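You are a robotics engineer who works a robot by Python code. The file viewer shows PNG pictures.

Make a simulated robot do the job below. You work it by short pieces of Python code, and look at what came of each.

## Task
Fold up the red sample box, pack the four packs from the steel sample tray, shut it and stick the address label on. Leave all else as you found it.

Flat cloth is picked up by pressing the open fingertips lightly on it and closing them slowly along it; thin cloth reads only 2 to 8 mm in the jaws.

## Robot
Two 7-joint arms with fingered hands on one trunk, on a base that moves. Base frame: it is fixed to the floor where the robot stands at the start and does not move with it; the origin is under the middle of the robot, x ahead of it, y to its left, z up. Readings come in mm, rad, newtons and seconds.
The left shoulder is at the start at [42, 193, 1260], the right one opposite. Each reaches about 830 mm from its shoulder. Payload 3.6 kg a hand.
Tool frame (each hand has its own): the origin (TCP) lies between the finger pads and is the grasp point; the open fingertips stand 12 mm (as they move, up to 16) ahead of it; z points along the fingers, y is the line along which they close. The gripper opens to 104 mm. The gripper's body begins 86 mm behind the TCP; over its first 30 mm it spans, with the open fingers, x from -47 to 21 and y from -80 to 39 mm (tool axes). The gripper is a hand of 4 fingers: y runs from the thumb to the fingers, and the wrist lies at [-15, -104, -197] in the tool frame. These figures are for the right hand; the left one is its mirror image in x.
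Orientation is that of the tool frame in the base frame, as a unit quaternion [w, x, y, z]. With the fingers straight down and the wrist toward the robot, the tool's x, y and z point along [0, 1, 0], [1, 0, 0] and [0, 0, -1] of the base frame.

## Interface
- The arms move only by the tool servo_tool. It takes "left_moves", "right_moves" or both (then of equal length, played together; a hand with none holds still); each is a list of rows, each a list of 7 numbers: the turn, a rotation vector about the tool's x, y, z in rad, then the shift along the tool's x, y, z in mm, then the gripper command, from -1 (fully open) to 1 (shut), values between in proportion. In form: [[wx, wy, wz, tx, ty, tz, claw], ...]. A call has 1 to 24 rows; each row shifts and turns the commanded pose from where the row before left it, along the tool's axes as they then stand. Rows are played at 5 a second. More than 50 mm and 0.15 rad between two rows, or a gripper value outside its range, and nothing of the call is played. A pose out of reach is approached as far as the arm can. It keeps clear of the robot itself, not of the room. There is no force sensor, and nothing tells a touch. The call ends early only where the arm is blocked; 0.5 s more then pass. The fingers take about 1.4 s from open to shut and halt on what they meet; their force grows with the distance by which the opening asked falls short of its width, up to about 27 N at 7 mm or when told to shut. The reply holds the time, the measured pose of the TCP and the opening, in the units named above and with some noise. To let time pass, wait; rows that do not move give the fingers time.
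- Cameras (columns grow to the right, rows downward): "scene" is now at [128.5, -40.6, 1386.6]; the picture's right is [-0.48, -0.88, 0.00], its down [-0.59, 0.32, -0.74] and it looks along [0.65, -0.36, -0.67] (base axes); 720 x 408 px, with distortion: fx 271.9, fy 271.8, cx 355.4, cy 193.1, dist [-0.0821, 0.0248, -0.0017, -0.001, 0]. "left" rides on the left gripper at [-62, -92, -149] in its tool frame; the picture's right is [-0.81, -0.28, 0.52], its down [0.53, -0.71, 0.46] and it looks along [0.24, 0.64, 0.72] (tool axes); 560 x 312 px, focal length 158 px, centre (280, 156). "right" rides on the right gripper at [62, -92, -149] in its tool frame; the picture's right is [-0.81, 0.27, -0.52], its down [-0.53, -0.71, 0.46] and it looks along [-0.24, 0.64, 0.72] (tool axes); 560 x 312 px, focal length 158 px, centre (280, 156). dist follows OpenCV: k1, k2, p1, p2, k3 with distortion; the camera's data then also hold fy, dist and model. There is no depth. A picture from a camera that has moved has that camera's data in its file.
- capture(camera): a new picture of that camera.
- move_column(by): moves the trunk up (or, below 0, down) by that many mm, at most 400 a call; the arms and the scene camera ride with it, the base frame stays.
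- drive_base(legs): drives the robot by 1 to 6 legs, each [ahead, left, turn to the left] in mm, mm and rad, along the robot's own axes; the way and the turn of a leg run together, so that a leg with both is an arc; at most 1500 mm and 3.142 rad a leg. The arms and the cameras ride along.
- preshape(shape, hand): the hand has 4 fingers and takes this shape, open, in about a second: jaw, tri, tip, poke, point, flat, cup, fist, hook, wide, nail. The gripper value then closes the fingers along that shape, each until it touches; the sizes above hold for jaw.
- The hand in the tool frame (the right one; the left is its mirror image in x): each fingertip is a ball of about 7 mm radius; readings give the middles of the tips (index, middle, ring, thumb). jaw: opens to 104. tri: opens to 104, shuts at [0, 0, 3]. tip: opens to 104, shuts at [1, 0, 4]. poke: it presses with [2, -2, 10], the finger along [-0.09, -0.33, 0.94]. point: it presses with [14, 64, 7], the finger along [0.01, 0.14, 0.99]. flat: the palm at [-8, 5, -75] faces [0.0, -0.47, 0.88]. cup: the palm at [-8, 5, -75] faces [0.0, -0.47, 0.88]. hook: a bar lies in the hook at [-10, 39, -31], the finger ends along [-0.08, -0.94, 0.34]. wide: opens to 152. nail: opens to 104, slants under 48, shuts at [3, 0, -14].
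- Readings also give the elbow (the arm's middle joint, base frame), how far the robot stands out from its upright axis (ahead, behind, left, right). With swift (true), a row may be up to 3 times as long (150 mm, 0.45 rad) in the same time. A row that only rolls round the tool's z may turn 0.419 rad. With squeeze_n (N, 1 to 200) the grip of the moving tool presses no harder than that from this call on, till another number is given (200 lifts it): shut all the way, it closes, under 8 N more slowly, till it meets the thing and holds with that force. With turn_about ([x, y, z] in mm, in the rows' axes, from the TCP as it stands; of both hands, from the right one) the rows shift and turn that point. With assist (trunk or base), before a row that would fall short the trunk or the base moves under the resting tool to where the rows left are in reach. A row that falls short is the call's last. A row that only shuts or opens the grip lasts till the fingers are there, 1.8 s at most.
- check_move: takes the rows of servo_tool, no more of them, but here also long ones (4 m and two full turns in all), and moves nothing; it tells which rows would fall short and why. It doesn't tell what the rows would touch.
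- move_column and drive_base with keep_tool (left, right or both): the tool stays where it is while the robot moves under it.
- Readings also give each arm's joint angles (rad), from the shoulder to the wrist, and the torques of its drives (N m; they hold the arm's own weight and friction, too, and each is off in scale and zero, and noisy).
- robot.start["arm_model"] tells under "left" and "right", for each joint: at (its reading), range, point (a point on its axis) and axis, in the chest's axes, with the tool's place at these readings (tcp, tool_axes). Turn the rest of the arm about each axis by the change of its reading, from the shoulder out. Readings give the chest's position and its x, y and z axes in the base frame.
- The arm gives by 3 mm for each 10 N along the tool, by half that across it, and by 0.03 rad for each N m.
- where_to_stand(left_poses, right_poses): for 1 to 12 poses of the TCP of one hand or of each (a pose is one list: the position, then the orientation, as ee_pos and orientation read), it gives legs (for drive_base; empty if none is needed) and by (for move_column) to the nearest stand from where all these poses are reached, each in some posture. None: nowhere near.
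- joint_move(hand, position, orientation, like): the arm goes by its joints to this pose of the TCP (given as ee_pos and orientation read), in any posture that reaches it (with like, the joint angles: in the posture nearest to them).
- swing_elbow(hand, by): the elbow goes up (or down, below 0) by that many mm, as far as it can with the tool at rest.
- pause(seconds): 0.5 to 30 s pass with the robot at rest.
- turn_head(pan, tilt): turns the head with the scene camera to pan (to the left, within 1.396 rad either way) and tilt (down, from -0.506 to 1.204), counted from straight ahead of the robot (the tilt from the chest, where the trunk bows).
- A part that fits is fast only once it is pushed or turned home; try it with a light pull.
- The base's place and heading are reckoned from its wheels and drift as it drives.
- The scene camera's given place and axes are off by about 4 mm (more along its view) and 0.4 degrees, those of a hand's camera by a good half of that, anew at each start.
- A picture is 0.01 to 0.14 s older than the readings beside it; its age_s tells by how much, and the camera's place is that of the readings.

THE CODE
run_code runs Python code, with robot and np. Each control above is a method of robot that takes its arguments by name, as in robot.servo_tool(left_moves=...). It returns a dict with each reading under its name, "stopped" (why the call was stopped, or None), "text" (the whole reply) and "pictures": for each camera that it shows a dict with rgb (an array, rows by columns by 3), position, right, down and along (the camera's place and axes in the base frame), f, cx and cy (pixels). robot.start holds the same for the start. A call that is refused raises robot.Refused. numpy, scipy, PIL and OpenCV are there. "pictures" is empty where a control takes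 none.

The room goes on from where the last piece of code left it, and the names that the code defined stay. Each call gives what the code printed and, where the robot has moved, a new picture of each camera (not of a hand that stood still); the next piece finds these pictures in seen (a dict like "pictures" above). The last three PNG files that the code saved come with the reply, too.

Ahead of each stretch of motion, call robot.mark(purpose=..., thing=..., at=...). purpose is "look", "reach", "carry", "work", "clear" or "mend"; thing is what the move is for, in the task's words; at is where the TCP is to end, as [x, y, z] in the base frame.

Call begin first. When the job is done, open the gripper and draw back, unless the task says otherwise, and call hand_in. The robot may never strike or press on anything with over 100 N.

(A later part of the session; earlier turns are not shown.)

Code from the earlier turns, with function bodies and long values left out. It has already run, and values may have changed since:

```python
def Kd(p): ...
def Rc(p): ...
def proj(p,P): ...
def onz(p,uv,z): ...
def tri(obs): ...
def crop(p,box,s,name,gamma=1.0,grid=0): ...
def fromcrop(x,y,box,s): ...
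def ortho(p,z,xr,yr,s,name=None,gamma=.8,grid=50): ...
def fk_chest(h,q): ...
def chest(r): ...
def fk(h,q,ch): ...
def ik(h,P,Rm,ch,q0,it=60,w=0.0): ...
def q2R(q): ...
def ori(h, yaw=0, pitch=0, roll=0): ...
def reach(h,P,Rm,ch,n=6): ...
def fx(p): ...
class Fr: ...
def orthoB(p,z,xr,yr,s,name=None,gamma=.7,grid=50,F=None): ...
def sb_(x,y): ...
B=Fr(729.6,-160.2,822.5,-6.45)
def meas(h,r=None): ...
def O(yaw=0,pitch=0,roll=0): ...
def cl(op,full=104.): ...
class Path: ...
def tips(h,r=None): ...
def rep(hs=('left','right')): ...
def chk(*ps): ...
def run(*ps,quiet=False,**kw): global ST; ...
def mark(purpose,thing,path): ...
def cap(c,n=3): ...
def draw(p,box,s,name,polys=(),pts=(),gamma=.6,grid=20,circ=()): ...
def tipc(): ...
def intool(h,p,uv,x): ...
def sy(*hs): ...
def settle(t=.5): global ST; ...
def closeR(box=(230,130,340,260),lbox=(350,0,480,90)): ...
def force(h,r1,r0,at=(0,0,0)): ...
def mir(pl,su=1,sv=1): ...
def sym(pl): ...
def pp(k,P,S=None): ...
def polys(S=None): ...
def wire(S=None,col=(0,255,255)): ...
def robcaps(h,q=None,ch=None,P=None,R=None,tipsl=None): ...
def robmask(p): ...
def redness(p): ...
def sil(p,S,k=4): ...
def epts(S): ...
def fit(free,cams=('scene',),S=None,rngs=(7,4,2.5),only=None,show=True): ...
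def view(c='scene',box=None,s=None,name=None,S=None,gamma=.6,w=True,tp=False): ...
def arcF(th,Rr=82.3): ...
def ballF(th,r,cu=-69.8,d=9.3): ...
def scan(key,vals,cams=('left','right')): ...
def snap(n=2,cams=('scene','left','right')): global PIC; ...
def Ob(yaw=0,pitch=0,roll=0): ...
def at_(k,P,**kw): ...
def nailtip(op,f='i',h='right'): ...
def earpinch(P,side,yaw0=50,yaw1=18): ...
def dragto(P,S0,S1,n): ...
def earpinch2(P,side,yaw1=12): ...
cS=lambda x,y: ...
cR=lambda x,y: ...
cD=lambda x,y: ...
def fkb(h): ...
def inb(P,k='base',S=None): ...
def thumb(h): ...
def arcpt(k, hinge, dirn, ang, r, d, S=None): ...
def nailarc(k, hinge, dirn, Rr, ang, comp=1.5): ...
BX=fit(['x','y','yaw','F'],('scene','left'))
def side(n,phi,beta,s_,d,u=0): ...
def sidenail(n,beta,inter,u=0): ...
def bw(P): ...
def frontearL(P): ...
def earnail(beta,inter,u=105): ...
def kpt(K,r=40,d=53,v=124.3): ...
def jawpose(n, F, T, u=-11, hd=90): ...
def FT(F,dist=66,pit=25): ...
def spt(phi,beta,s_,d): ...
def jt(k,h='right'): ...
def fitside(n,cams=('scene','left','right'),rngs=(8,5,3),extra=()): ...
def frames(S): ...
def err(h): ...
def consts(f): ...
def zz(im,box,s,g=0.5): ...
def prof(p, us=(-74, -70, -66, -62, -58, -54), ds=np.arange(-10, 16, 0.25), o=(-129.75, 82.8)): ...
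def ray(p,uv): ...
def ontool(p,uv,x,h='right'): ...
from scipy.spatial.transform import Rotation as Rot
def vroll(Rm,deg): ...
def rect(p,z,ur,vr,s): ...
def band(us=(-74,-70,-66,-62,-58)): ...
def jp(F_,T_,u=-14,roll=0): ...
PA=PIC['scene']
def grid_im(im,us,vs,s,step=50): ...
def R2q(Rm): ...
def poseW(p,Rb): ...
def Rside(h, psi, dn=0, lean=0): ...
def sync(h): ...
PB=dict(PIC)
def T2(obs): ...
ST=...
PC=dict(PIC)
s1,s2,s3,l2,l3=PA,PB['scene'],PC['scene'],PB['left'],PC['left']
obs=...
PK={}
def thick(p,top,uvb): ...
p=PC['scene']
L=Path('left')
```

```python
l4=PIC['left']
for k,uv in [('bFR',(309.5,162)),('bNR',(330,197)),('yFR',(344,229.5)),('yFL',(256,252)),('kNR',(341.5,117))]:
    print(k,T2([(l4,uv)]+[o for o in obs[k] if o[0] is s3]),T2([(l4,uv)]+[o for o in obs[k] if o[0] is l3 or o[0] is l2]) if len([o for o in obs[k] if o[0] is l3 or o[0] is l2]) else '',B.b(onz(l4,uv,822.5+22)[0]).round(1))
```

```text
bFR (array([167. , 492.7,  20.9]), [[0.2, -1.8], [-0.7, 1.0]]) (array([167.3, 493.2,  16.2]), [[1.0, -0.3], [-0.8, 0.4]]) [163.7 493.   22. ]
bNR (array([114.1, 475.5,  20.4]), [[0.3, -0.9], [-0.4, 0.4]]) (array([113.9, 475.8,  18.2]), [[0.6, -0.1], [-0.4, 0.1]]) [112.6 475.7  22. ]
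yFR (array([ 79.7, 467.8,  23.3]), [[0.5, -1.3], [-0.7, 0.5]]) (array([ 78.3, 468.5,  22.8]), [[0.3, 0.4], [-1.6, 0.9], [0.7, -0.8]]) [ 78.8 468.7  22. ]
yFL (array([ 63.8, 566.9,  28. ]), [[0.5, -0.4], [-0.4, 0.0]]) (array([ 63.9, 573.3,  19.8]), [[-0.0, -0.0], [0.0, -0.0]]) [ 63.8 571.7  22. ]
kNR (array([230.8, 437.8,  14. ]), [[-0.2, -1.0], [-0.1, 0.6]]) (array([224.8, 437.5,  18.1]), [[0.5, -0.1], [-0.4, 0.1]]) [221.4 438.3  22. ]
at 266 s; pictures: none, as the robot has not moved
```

```python
L=Path('left'); L.to((128.3,526.5,21.8),n=4,ease=True).to(c=cl(58),n=1).to(c=1,n=2)
mark('reach','blue pack on the steel sample tray',L)
run(L); stG=ST
L=Path('left'); L.by((0,0,8),n=1).by((-3,-3,24),n=2)
mark('carry','blue pack',L)
run(L); snap(2)
view('left',(200,110,420,312),4,'a.png',w=False,tp=True)
view('scene',(60,150,220,290),6,'b.png',w=False,tp=True)
def carry(L,u,v,z,Rm,zc=125):
    L.to((L.p[0]*0.5-5,L.p[1]*0.6+90,zc-12),n=3) if L.p[0]>20 else L.to((L.p[0]*0.7-5,L.p[1]-60,zc-25),n=2)
    a=bw([u,v,0]); i0=len(L.k)
    L.to((-12,235,zc),O(-3,0,-3),n=4).to((a[0]-2,a[1]+25,zc),Rm,n=6).to((a[0],a[1],zc-30),n=2)
    L.smooth(2); L.to((a[0],a[1],z),n=3)
    return L
L=carry(Path('left'),-14,-30,40,Ob(0,0,-3)); print(chk(L)[:300])
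```

```text
t 268.9 stopped None chest [404.0, -31.6, 1124.1]
left tcp [128.8  524.49  19.4 ] err [ 0.5  -2.01 -2.4 ] rot [-0.18 -0.   -0.  ] op 49.5 jaw
   tips [[160.8, 527.7, 15.8], [155.8, 544.0, 14.9], [149.9, 559.9, 18.3], [95.3, 513.5, 16.8]] 
   local [[-6.1, 31.5, 3.9], [11.0, 31.5, 3.9], [27.7, 30.5, -0.5], [-0.6, -35.3, 2.7]] 
   q [0.82, 0.974, -0.024, 1.773, 0.789, -1.321, 0.475] tq [10.53, 15.95, 5.05, 4.24, -0.22, 0.71, 0.13] elbow [-256.  541.  127.]
t 269.9 stopped None chest [403.9, -31.6, 1124.1]
left tcp [123.1  523.24  50.4 ] err [-2.2  -0.26 -3.4 ] rot [-0.14 -0.16  0.  ] op 49.2 jaw
   tips [[155.1, 526.4, 46.9], [150.1, 542.8, 46.0], [144.2, 558.6, 49.4], [89.6, 512.2, 47.7]] 
   local [[-6.1, 31.5, 3.9], [11.0, 31.5, 3.9], [27.7, 30.5, -0.5], [-0.6, -35.3, 2.7]] 
   q [0.859, 1.009, -0.005, 1.819, 0.829, -1.395, 0.494] tq [11.2, 15.81, 5.21, 3.55, -0.26, 0.66, 0.11] elbow [-251.  550.  140.]
check 18 : left hand would fall short: row 6, 7 (row 6: joint 4 at its end (1 is at the shoulder); short by 47.0 mm and 0.087 rad; another posture of the arm reaches the last pose; with assist the robot looks for a place from which the rows are in reach)
left fingertips at the last pose, as now bent (base frame): [[746.0, -209.0, 857.0], [747.0, -192.0, 856.0], [748.0, -175.0, 859.0], [680.0, -198.0, 857.0]]
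left hand would fall short: row 6, 7 (row 6: joint 4 at its end (1 is at the shoulder); short by 47.0 mm and 0.087 rad; another posture of the arm reaches the last pose; with assist the robot looks for a place from which the rows are in reach)
left fingertips at the last pose, as now bent (base fram
at 270 s; pictures: scene, left, a.png, b.png
```

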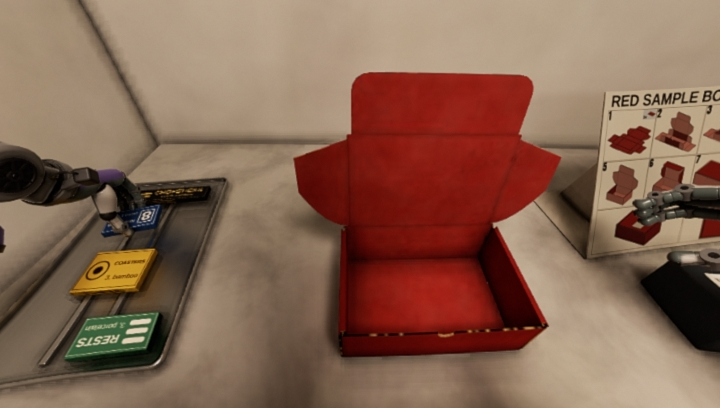

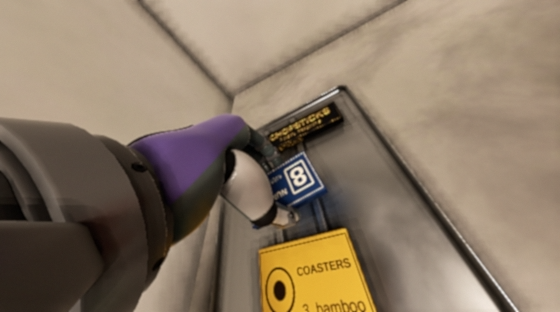

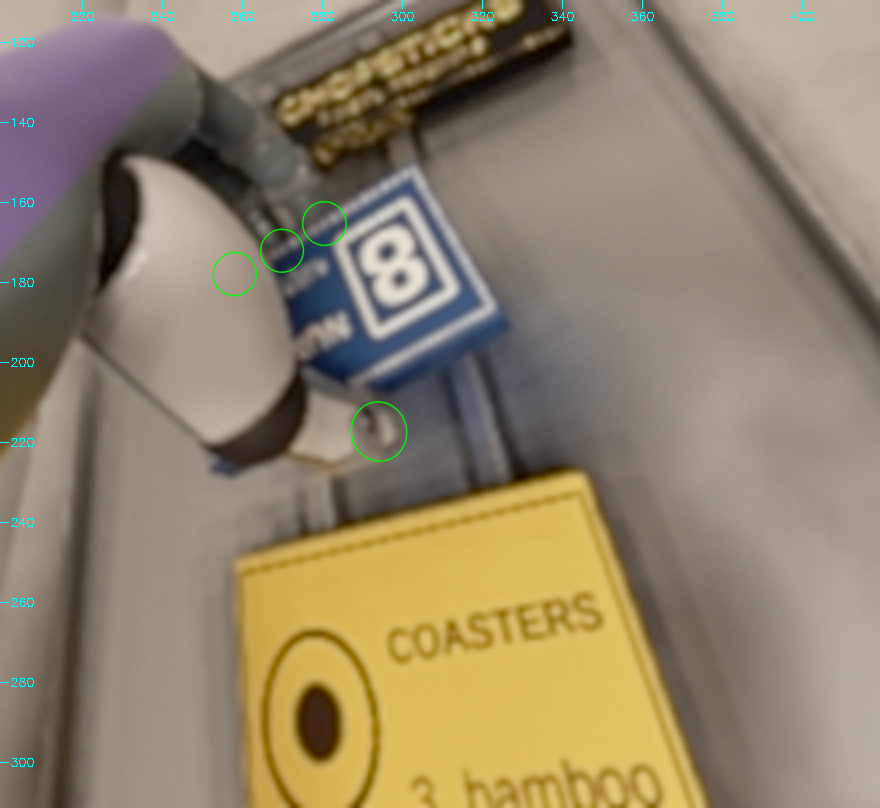

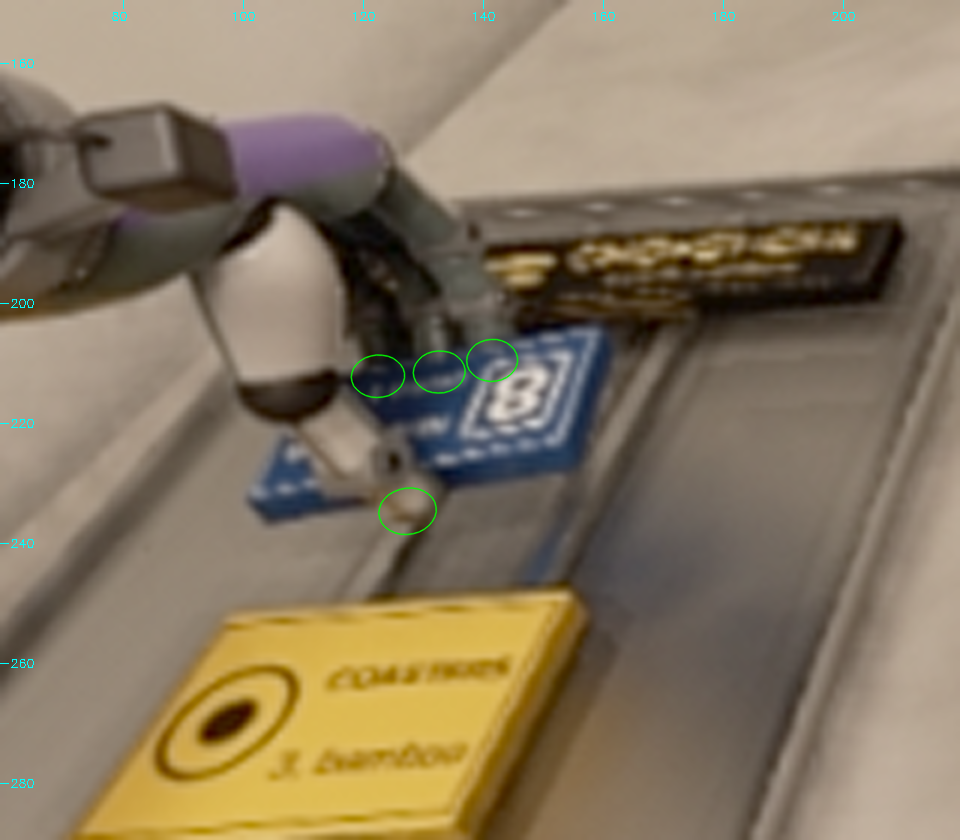

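```python
print(robot.start['arm_model']['left'] if False else [ (j['range']) for j in robot.start['arm_model']['left']['joints']] if 'joints' in robot.start['arm_model']['left'] else robot.start['arm_model']['left'])
def carry(L,u,v,z,Rm,hd,pit,um,zc=122,roll=-3):
    a=bw([u,v,0])
    L.to((L.p[0]*0.45+45,420,zc-18),O(hd*0.15+5,pit*0.3,roll),n=3)
    L.to((um+35,300,zc),O(hd*0.7,pit*0.85,roll),n=4).to((um,190,zc),O(hd,pit,roll),n=3).to((um-5,90,zc),O(hd*0.6,pit*0.6,roll),n=3).to((a[0],a[1]+12,zc-5),Rm,n=4).to((a[0],a[1],zc-35),n=1)
    L.smooth(2); L.to((a[0],a[1],z),n=3)
    return L
for hd,pit,um in [(0,-20,-5),(-20,-14,0),(-35,-8,5),(-25,-10,8)]:
    L=carry(Path('left'),-14,-30,40,Ob(0,0,-3),hd,pit,um); print(hd,pit,um); chk(L)
```

```text
{'at': [1.48929, 0.36984, -1.19363, 1.9525, 0.63635, -1.77448, 1.28334], 'range': [[-1.15192, 2.96706], [-0.40143, 2.56563], [-2.56563, 2.56563], [0.03491, 2.51327], [-2.86234, 2.86234], [-2.00713, 2.00713], [-3.00197, 3.00197]], 'point': [[20.0, 124.6, 0.0], [20.0, 192.6, 0.0], [107.0, 226.4, -7.1], [320.6, 280.1, -13.8], [349.0, 193.9, 19.5], [347.5, 10.0, 86.8], [392.7, 10.0, 55.4]], 'axis': [[0.0, -1.0, 0.0], [0.0814, 0.0, 0.9967], [-0.9293, -0.3614, 0.0759], [0.057, -0.3433, -0.9375], [0.0076, 0.9391, -0.3435], [-0.5474, -0.2836, -0.7874], [-0.8211, 0.0, 0.5708]], 'slides': [False, False, False, False, False, False, False], 'tcp': [508.3, -5.0, -68.0], 'tool_axes': [[-0.0001, 1.0, -0.0001], [0.95, 0.0001, 0.3122], [0.3122, 0.0, -0.95]]}
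0 -20 -5
check 21 : every row is in reach
left fingertips at the last pose, as now bent (base frame): [[745.0, -209.0, 857.0], [747.0, -192.0, 856.0], [748.0, -175.0, 859.0], [680.0, -198.0, 857.0]]
-20 -14 0
check 21 : every row is in reach
left fingertips at the last pose, as now bent (base frame): [[745.0, -210.0, 857.0], [747.0, -193.0, 856.0], [748.0, -175.0, 859.0], [680.0, -198.0, 857.0]]
-35 -8 5
check 21 : every row is in reach
left fingertips at the last pose, as now bent (base frame): [[745.0, -210.0, 857.0], [747.0, -193.0, 856.0], [748.0, -176.0, 859.0], [680.0, -198.0, 857.0]]
-25 -10 8
check 21 : every row is in reach
left fingertips at the last pose, as now bent (base frame): [[745.0, -209.0, 857.0], [747.0, -193.0, 856.0], [748.0, -175.0, 859.0], [680.0, -198.0, 857.0]]
at 270 s; pictures: scene
```

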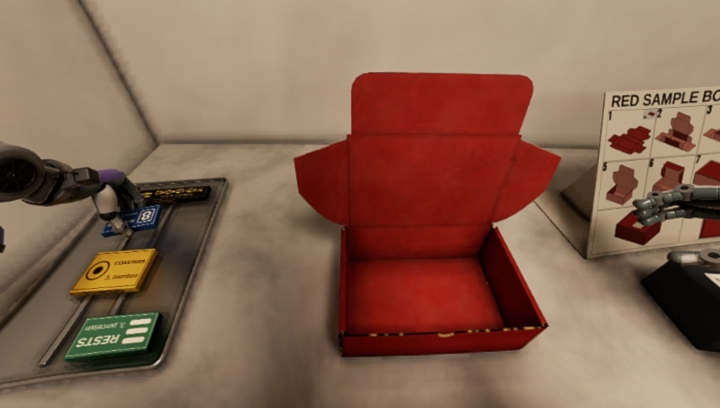

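```python
def elb(h='left'): return B.b(np.array(ST[h+'_elbow']))
def runseg(P_,cuts,zmin=112,**kw):
    ks=list(P_.k); i0=0
    for i1 in list(cuts)+[len(ks)]:
        Q_=Path(P_.h); Q_.k=ks[i0:i1]; Q_.p,Q_.R,Q_.c=Q_.k[-1]
        run(Q_,quiet=True,**kw); e=elb(P_.h); print(i1,'elbow',e.round(0),'tcp',B.b(meas(P_.h)[0]).round(0),ST['stopped'])
        i0=i1
        if ST['stopped'] or (e[2]<zmin and e[0]>-270) or e[1]>610: print('halt'); return False
    return True
L=carry(Path('left'),-14,-30,40,Ob(0,0,-3),-20,-14,0)
mark('carry','blue pack',L)
runseg(L,[8,14]); rep(('left',))
snap(2)
view('left',None,2.5,'a.png',tp=True)
view('scene',(300,170,560,380),5,'b.png',w=False,tp=True)
```

```text
8 elbow [-150.  524.  190.] tcp [ 22. 263. 120.] None
14 elbow [-23. 375. 275.] tcp [ -6.  58. 116.] None
21 elbow [-12. 250. 250.] tcp [-10. -43.  38.] None
t 275.5 stopped None chest [405.9, -32.0, 1123.1]
left tcp [ -9.66 -42.76  37.7 ] err [-0.56 -1.81 -2.3 ] rot [-0.16 -0.05  0.01] op 48.9 jaw
   tips [[22.0, -48.0, 34.2], [22.0, -31.4, 33.4], [19.9, -14.1, 36.7], [-43.0, -44.7, 34.7]] 
   local [[-6.1, 31.5, 3.9], [10.5, 32.0, 3.8], [27.7, 30.5, -0.5], [-0.7, -33.4, 3.0]] 
   q [2.011, -0.031, -1.674, 2.005, 0.82, -1.784, 2.023] tq [13.93, 0.12, 5.01, 1.25, -0.88, -0.18, 0.13] elbow [-12. 250. 250.]
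at 275 s; pictures: scene, left, a.png, b.png
```

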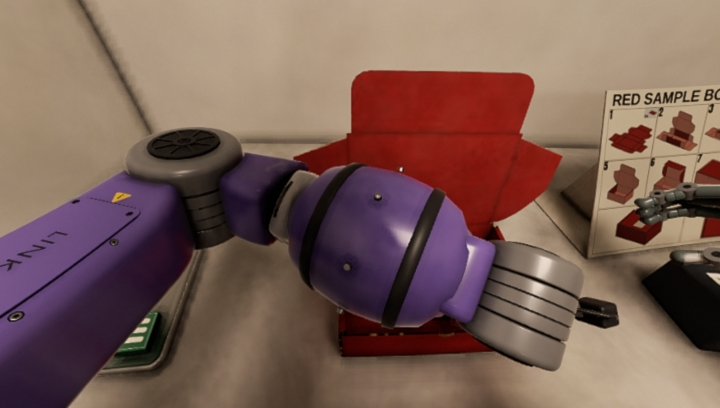

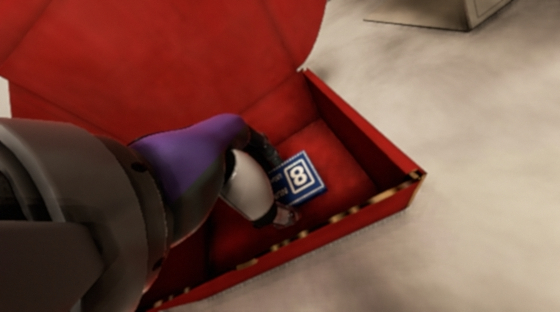

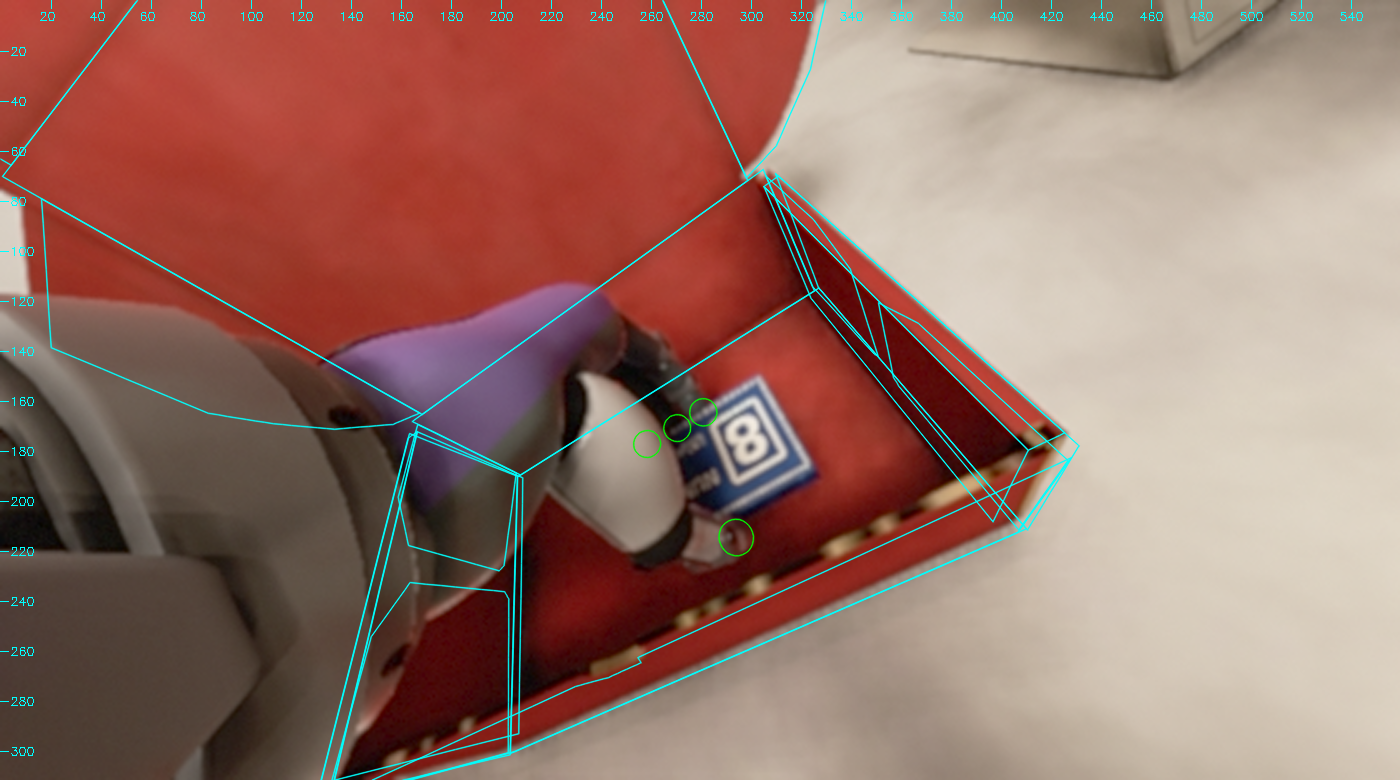

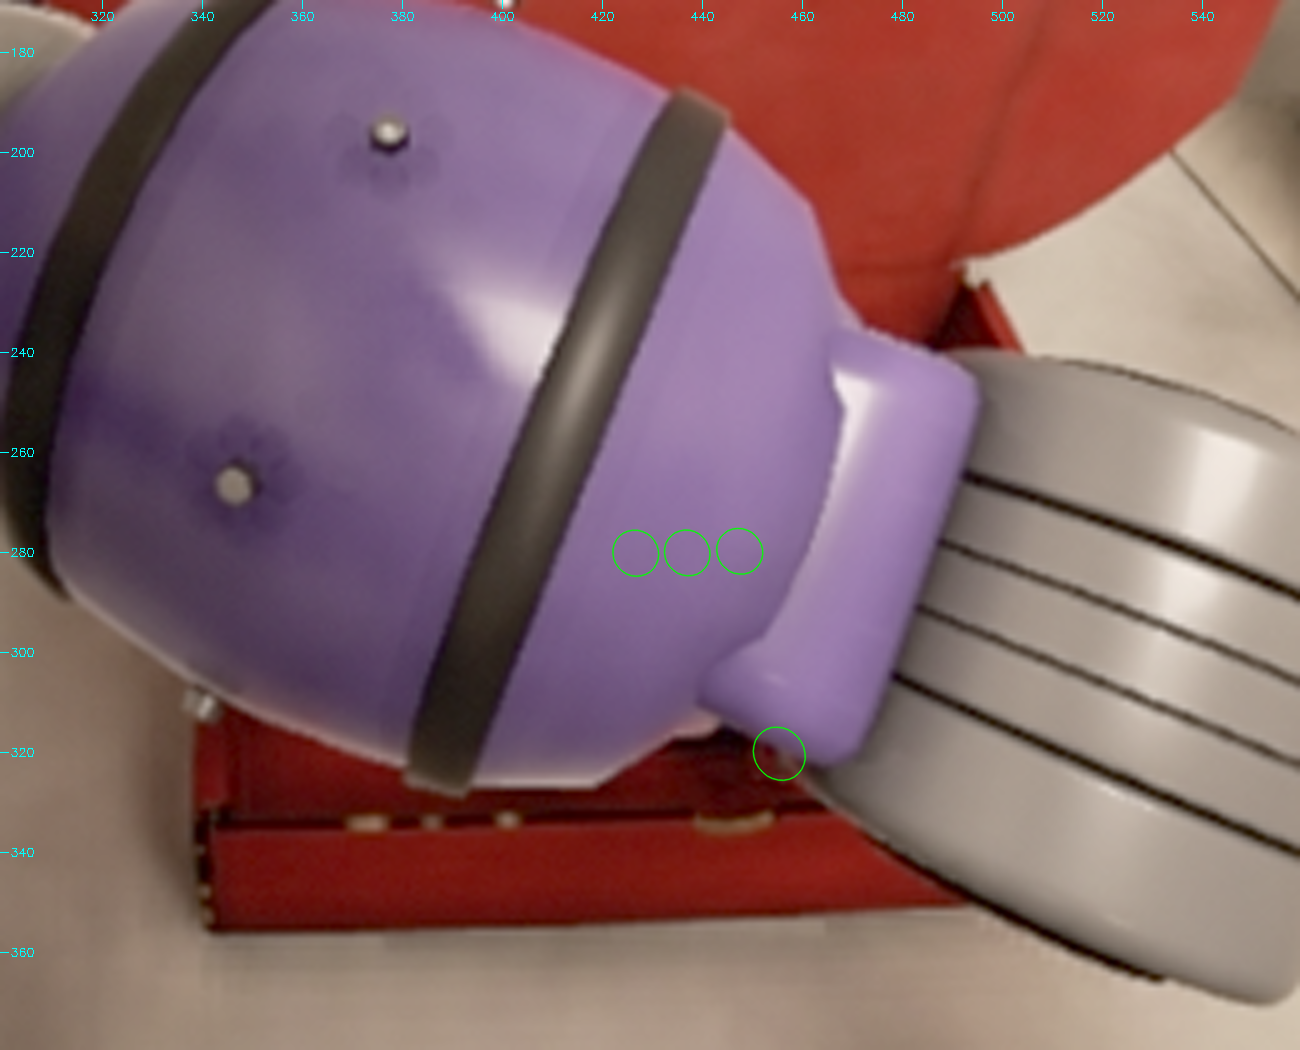

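```python
L=Path('left'); L.to(bw([-15,-52,25]),n=2).to(bw([-15,-52,14.5]),n=2).to(c=cl(60),n=2)
mark('carry','blue pack',L)
run(L); snap(1); PD=dict(PIC)
def back(L,hd=-20,pit=-14,um=0,zc=118,c=None,roll=-3):
    L.by((0,0,45),n=2); i0=len(L.k)
    L.to((L.p[0],L.p[1]+12,zc-5),n=2,c=c).to((um-5,90,zc),O(hd*0.6,pit*0.6,roll),n=4).to((um,190,zc),O(hd,pit,roll),n=3).to((um+35,300,zc),O(hd*0.7,pit*0.85,roll),n=3)
    return L
L=back(Path('left'),c=cl(50))
L.to((130,440,100),O(0,-4,-3),n=5).to((233,543,56),O(6.5,0,-3),n=5)
L.smooth(2,2)
print(chk(L)[:60])
mark('reach','black pack on the steel sample tray',L)
run(L); snap(3)
view('left',(200,90,420,292),5,'a.png',w=False,tp=True)
view('scene',(80,130,240,260),7,'b.png',w=False,tp=True)
view('scene',(300,170,560,380),4,'c.png',w=False)
```

```text
t 277.5 stopped None chest [405.9, -32.0, 1123.1]
left tcp [-10.05 -65.14  14.3 ] err [-0.68 -2.17 -1.5 ] rot [-0.16 -0.05  0.01] op 61.0 jaw
   tips [[27.3, -69.7, 10.8], [27.3, -53.4, 9.9], [26.1, -36.7, 13.2], [-49.5, -66.9, 11.0]] 
   local [[-5.6, 37.2, 3.8], [10.7, 37.7, 3.8], [27.2, 37.1, -0.4], [-0.3, -39.5, 3.3]] 
   q [1.925, -0.096, -1.688, 1.906, 0.738, -1.782, 1.99] tq [14.52, -2.57, 5.59, 1.61, -0.64, -0.24, 0.15] elbow [-20. 232. 225.]
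check 24 : every row is in reach
left fingertips at the last pose, as now bent (base frame): [[1057.0, 347.0, 872.0], [1057.0, 364.0, 871.0], [1057.0, 381.0, 874.0], [981.0, 352.0, 873.0]]
every row is in reach
left fingertips at the last pose, as n
t 282.8 stopped None chest [404.5, -31.2, 1125.1]
left tcp [231.41 541.72  51.  ] err [-1.59 -1.28 -5.  ] rot [-0.15 -0.1  -0.05] op 49.3 jaw
   tips [[263.3, 539.9, 46.8], [261.8, 555.6, 45.3], [261.7, 573.1, 49.9], [198.0, 538.6, 47.5]] 
   local [[-5.2, 31.5, 4.5], [10.7, 31.8, 5.2], [27.8, 33.6, -0.4], [0.8, -33.6, 3.4]] 
   q [1.888, 1.096, -1.351, 1.21, 1.372, -0.895, 0.25] tq [15.0, 5.06, 5.33, 1.2, -0.05, 0.76, 0.14] elbow [-166.  550.  256.]
at 283 s; pictures: scene, left, a.png, b.png, c.png
```

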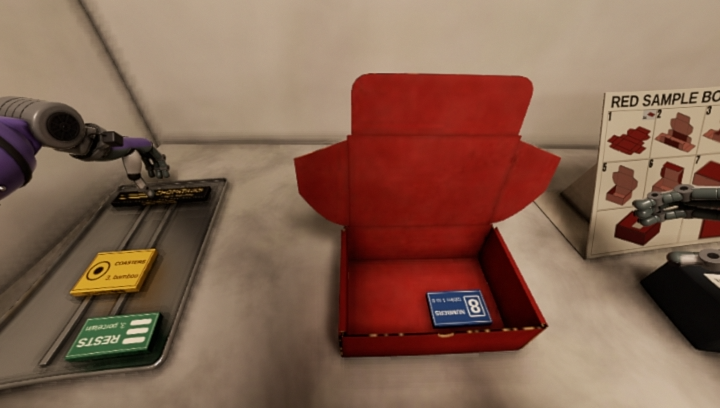

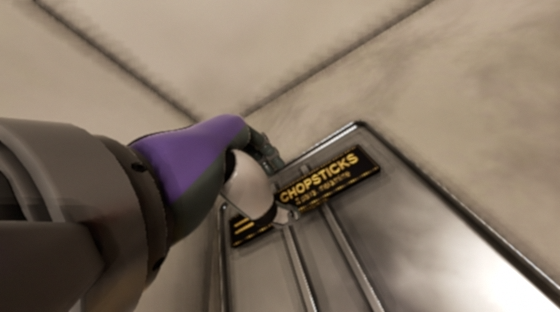

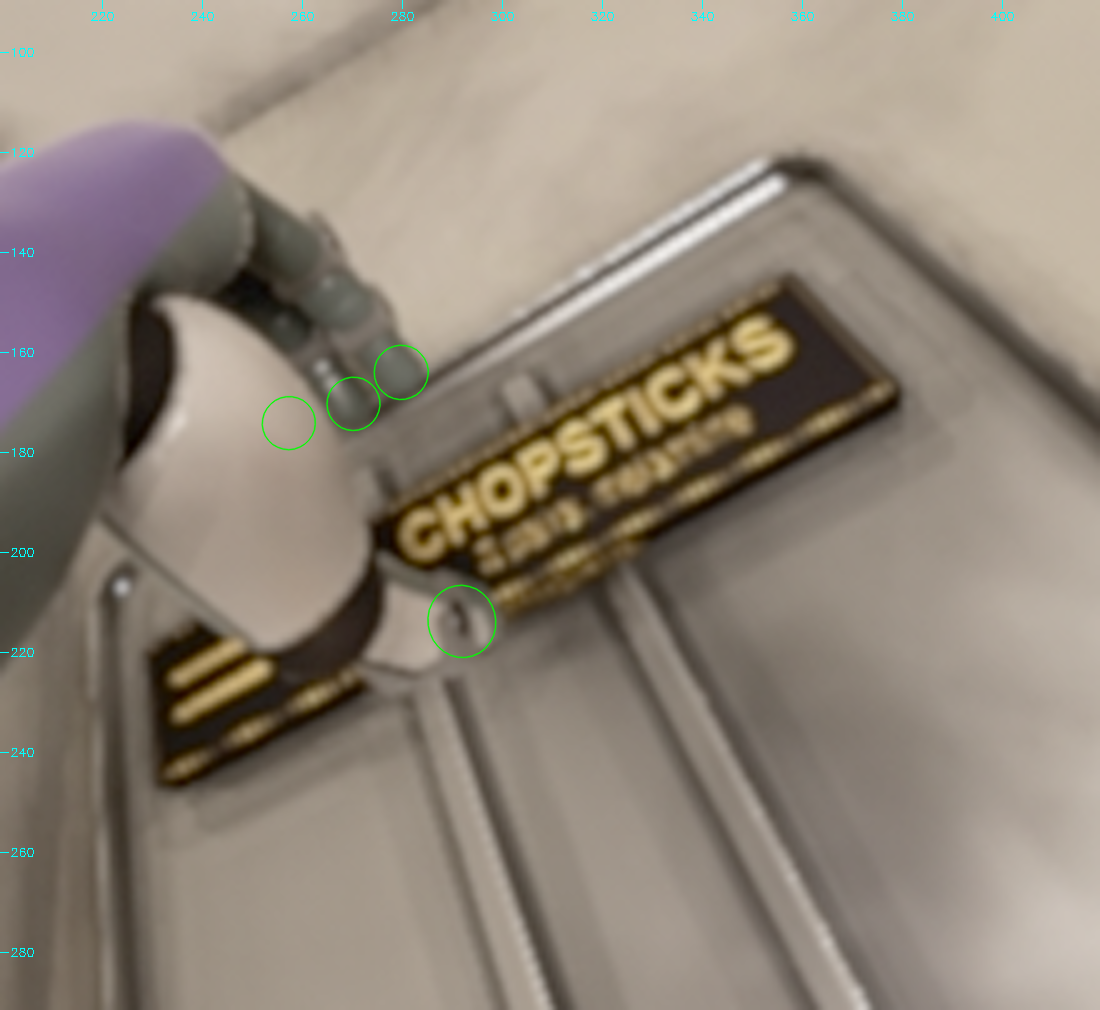

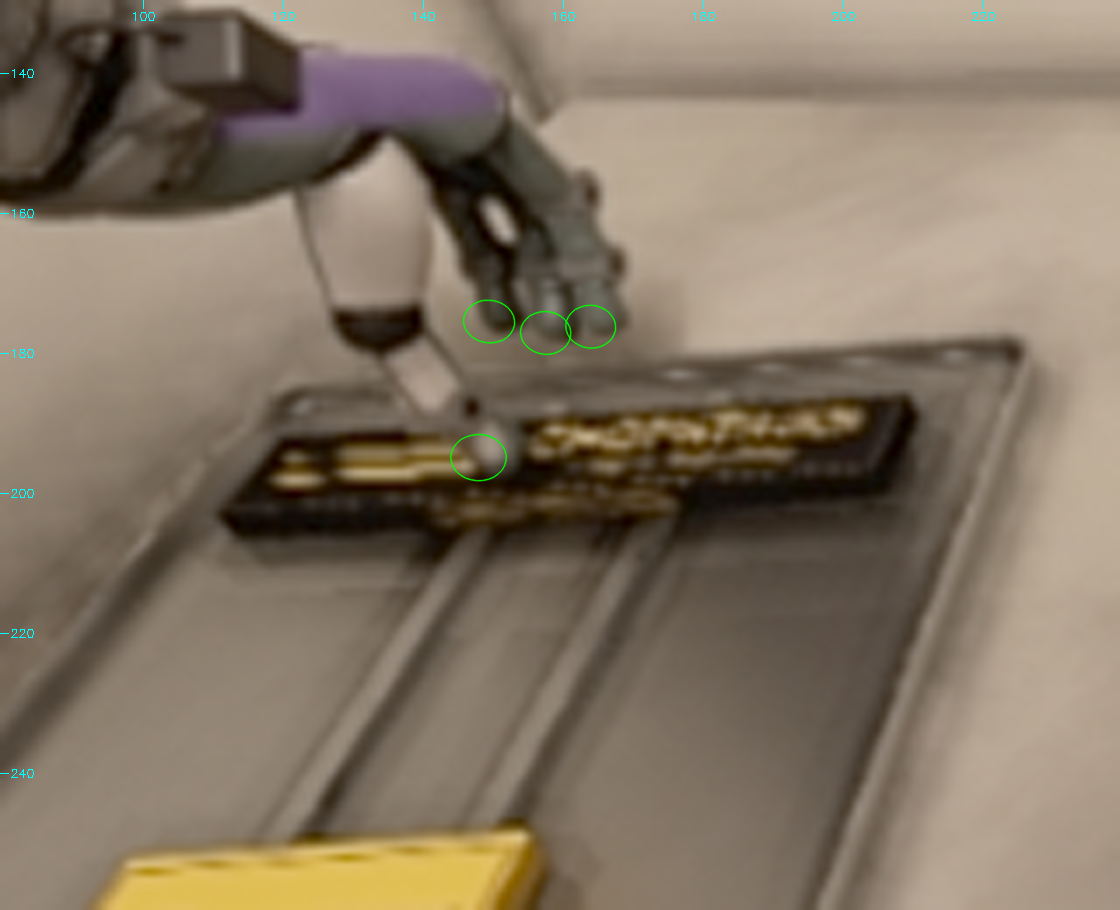

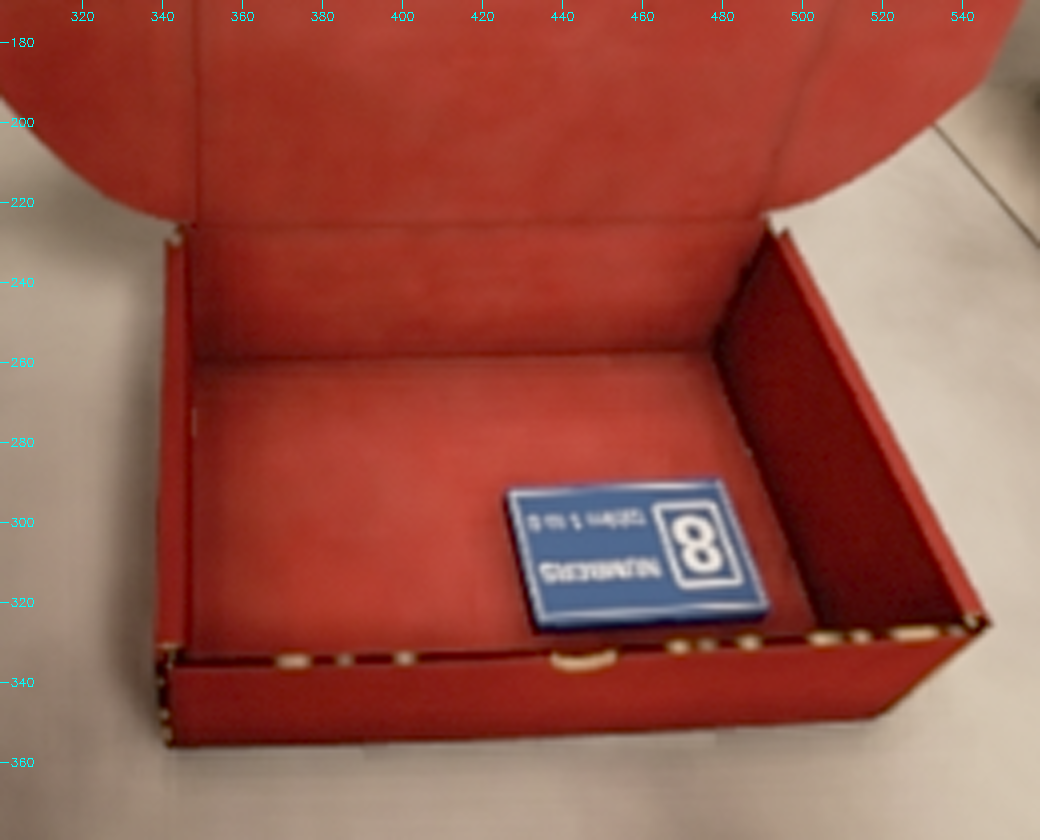

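```python
l5=PIC['left']
Q_={}
for k,uv in [('kFR',(357.5,143.5)),('kNR',(379,167.5)),('kNL',(231,246)),('kFL',(229,220.5))]:
    Q_[k]=B.b(onz(l5,uv,822.5+18)[0]); print(k,Q_[k].round(1),T2([(l5,uv)]+[o for o in obs[k] if o[0] is s3]), T2([(l5,uv)]+[o for o in obs[k] if o[0] is l3])if k[2]=='R' else '')
c_=np.mean(list(Q_.values()),0); print(c_, np.degrees(np.arctan2(Q_['kFR'][0]-Q_['kFL'][0],Q_['kFL'][1]-Q_['kFR'][1])),np.linalg.norm(Q_['kFR']-Q_['kFL']),np.linalg.norm(Q_['kFR']-Q_['kNR']))
for uv in [(303.5,165),(324,205),(274,184),(287,228)]: print(B.b(onz(l5,uv,822.5+8)[0]).round(1))
for uv in [(425.5,291.5),(479.5,289),(491.5,322),(432.5,326)]: print(inb(B.b(onz(PIC['scene'],uv,822.5+12.5)[0])).round(1))
```

```text
kFR [262.1 442.9  18. ] (array([263.2, 442.4,  18.2]), [[-0.0, -0.9], [-0.2, 0.4]]) (array([262.5, 442.9,  16.5]), [[-0.0, 0.4], [-0.0, -0.3]])
kNR [222.8 438.4  18. ] (array([226.1, 436.4,  16.8]), [[0.2, -2.7], [-0.8, 1.1]]) (array([223.9, 437.6,  17.7]), [[0.2, -1.0], [-0.1, 0.6]])
kNL [195.3 645.4  18. ] (array([192.3, 632.6,  30.4]), [[1.0, -0.8], [-0.8, -0.0]]) 
kFL [230.2 649.8  18. ] (array([224.7, 636.4,  30.9]), [[0.8, -0.7], [-0.7, 0.0]]) 
[227.59 544.13  18.  ] 8.75689167650484 209.32606496929264 39.58144692810996
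[272.3 518.6   8. ]
[208.1 510.6   8. ]
[262.8 571.2   8. ]
[196.8 564.2   8. ]
[ 9.6 -5.4 11.2]
[ 10.6 -95.3  11.2]
[-44.  -95.   11.2]
[-45.9  -4.9  11.2]
at 283 s; pictures: none, as the robot has not moved
```

```python
L=Path('left'); L.to((229.2,547.2,23.3),O(8.5,0,-3),n=4,ease=True).to(c=cl(42),n=1).to(c=1,n=2)
mark('reach','black pack on the steel sample tray',L)
run(L)
if 28<ST['left_opening']<44:
    L=Path('left'); L.by((0,0,8),n=1).by((-6,-6,26),n=2)
    a=bw([30,6,0]); zc=124
    L.to((140,430,zc-18),O(3,-4,-3),n=4).to((35,300,zc),O(-14,-12,-3),n=5).to((0,190,zc),O(-20,-14,-3),n=3).to((0,90,zc),O(-10,-4,-3),n=3).to((a[0]-8,a[1]+4,zc),Ob(0,12,-3),n=4).to((a[0]-3,a[1],zc-28),Ob(0,18,-3),n=2)
    L.smooth(2,2)
    t_=chk(L)
    if 'every row' in t_:
        mark('carry','black pack',L); run(L)
snap(2)
view('left',None,2.5,'a.png',tp=True)
view('right',None,2.5,'b.png',w=False)
```

```text
t 285.0 stopped None chest [404.5, -31.2, 1125.1]
left tcp [227.83 547.56  20.9 ] err [-1.37  0.36 -2.4 ] rot [-0.06 -0.12 -0.1 ] op 37.1 jaw
   tips [[253.1, 544.7, 17.1], [251.8, 562.1, 17.0], [248.1, 578.8, 20.1], [203.1, 542.8, 17.8]] 
   local [[-6.3, 24.6, 4.2], [11.1, 25.8, 3.4], [28.0, 24.6, -0.7], [-0.9, -25.2, 3.1]] 
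   q [1.827, 1.098, -1.358, 1.208, 1.337, -0.831, 0.3] tq [15.51, 6.25, 5.55, 1.08, -0.08, 0.79, 0.18] elbow [-169.  554.  248.]
check 24 : every row is in reach
left fingertips at the last pose, as now bent (base frame): [[783.0, -175.0, 921.0], [784.0, -158.0, 921.0], [784.0, -141.0, 923.0], [735.0, -167.0, 906.0]]
t 290.2 stopped None chest [404.8, -31.9, 1120.2]
left tcp [31.68 -5.17 94.9 ] err [ 1.   -1.67 -1.1 ] rot [ 0.07 -0.03  0.23] op 37.1 jaw
   tips [[56.7, -11.4, 99.7], [56.8, 7.1, 99.1], [53.8, 22.6, 101.0], [9.4, -6.6, 84.7]] 
   local [[-7.4, 24.9, 3.4], [11.1, 25.8, 3.4], [26.6, 24.3, 0.1], [-0.1, -24.4, 2.8]] 
   q [2.248, 0.021, -1.782, 2.157, 0.731, -1.845, 2.155] tq [13.94, 2.27, 5.4, -0.04, -0.91, -0.47, 0.07] elbow [-13. 264. 318.]
at 290 s; pictures: scene, left, a.png, b.png
```

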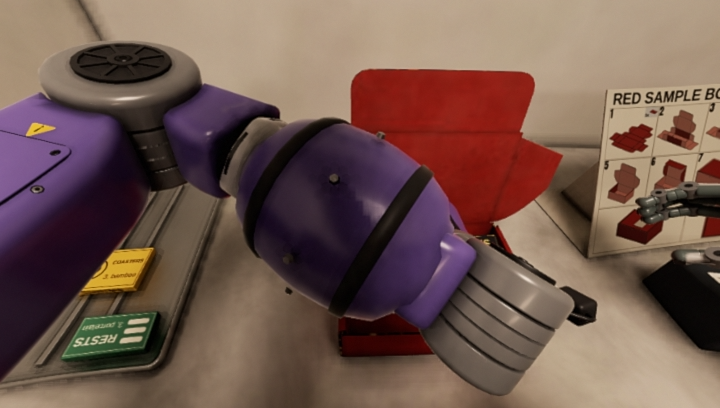

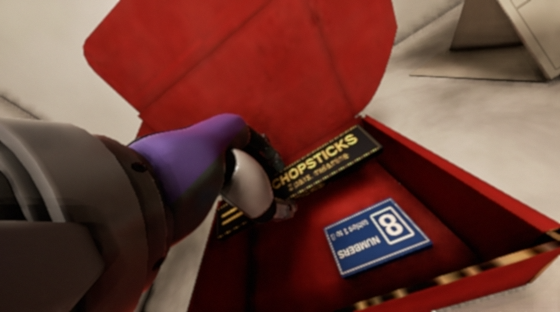

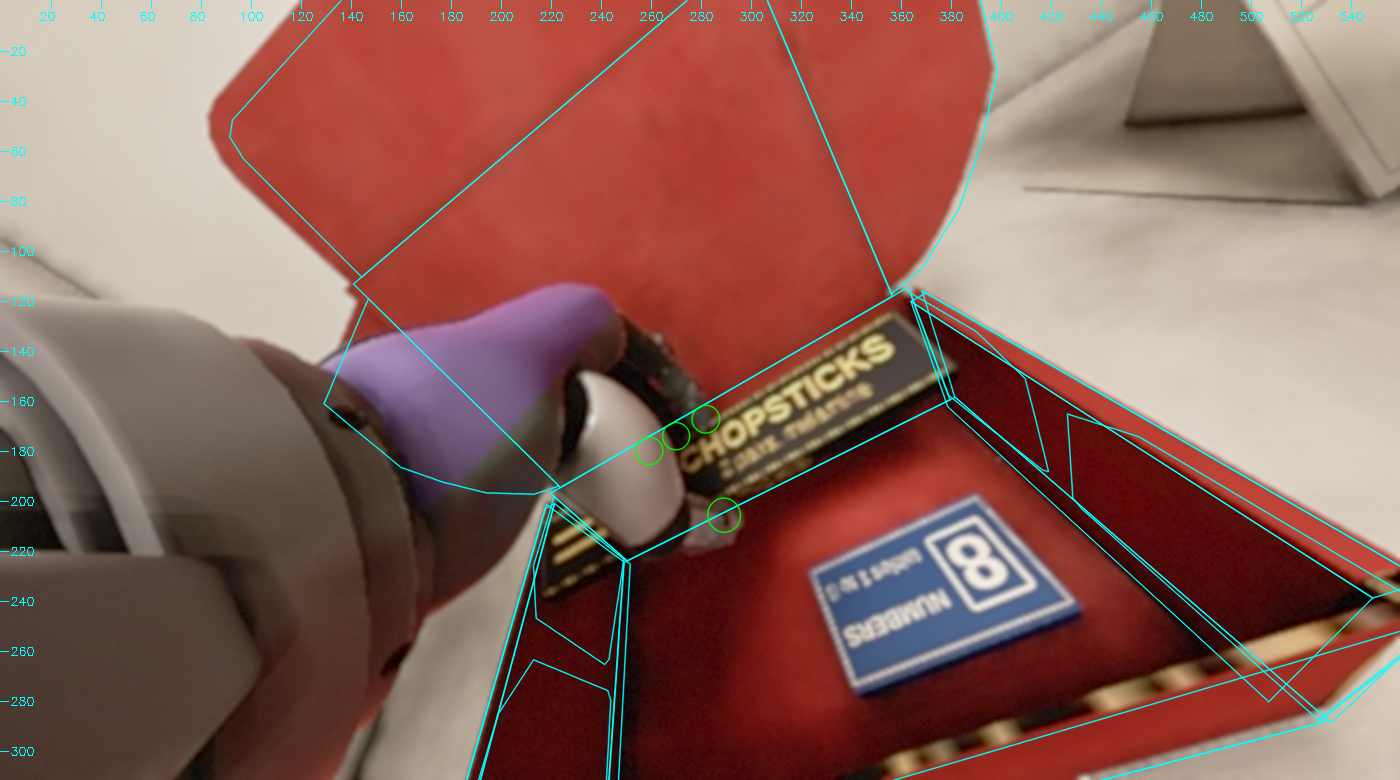

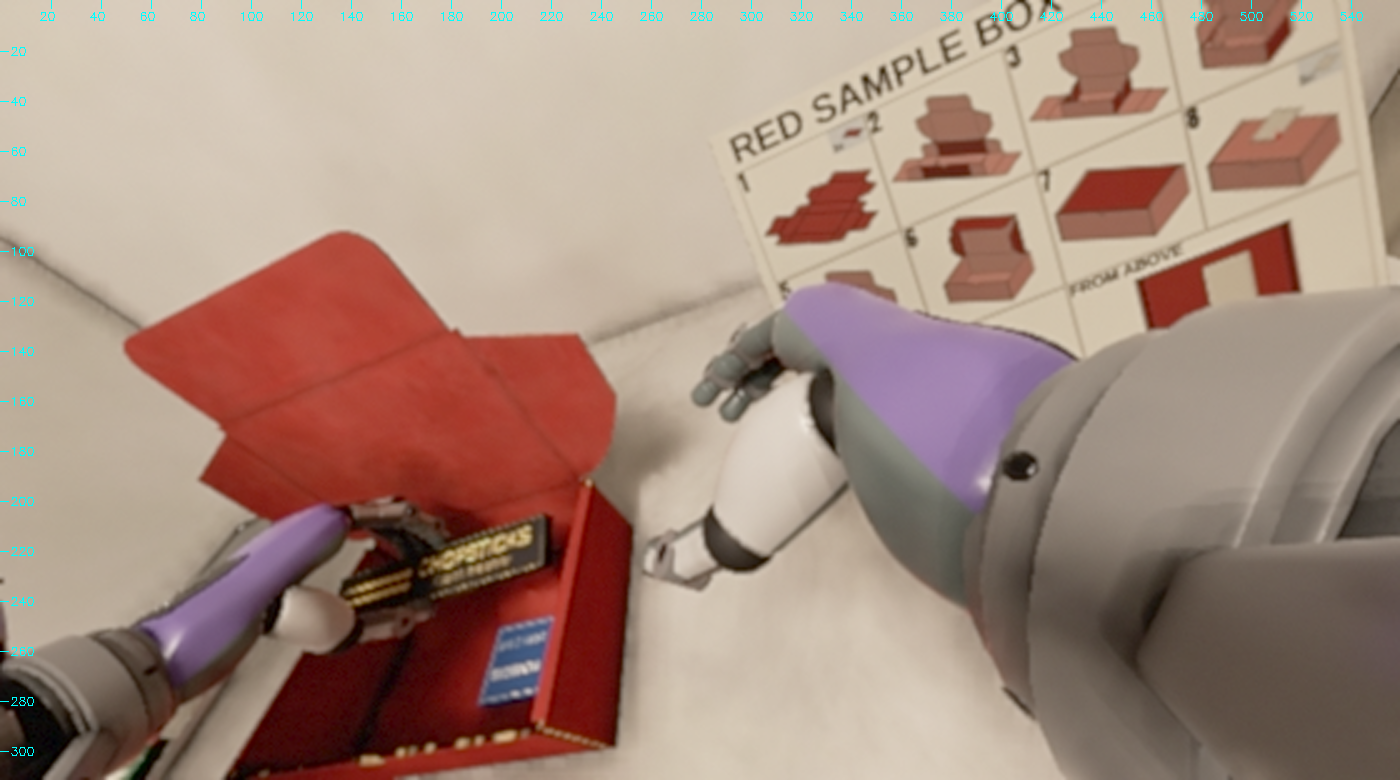

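```python
l6=PIC['left']; tcp,Rm=meas('left')[:2]
nrm=Rm@Rot.from_euler('y',0).as_matrix()[:,2]
n0=B.R@O(8.5,0,-3); ntool=n0.T@np.array([0,0,1.]); nw=Rm@ntool; p0=tcp+Rm@np.array([0,0,1.9])
E=[]
for uv in [(357.5,123.5),(382,147),(216,238)]:
    d=ray(l6,uv)[0]; t=((p0-l6['position'])@nw)/(d@nw); E.append(inb(B.b(l6['position']+t*d))); print(E[-1].round(1))
S=fit(['x','y','yaw'],('left','right'),S=dict(BX),rngs=(5,3))
print(inb(B.b(tcp)))
if E[1][1]>-114 and E[2][1]<114:
    L=Path('left'); L.to(bw([33,6.5,45]),n=3).to(bw([33,6.5,21.5]),n=3).to(c=cl(44),n=2)
    mark('carry','black pack',L); run(L); snap(2)
    view('left',(160,60,460,312),4,'a.png',w=False,tp=True)
```

```text
[  53.1 -103.7   99.2]
[  15.8 -104.8   87.1]
[  8.8 105.9  85.9]
{'x': 3.8, 'y': -10.4, 'yaw': 2.9} n [79, 170] med 0.71
[27.94  4.4  93.6 ]
t 292.6 stopped None chest [406.0, -32.0, 1122.3]
left tcp [33.71 -4.44 21.1 ] err [-2.95 -1.53 -1.7 ] rot [-0.16  0.04  0.11] op 42.2 jaw
   tips [[61.4, -9.8, 26.2], [60.8, 7.4, 26.3], [60.8, 24.3, 27.3], [6.2, -7.2, 9.9]] 
   local [[-6.6, 27.6, 4.0], [10.6, 27.9, 3.0], [27.4, 29.1, 1.3], [-1.2, -29.7, 2.2]] 
   q [2.126, -0.012, -1.963, 2.084, 0.567, -1.778, 2.232] tq [14.32, -0.18, 5.02, 0.92, -0.82, -0.45, 0.13] elbow [-10. 259. 278.]
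at 293 s; pictures: scene, left, a.png
```

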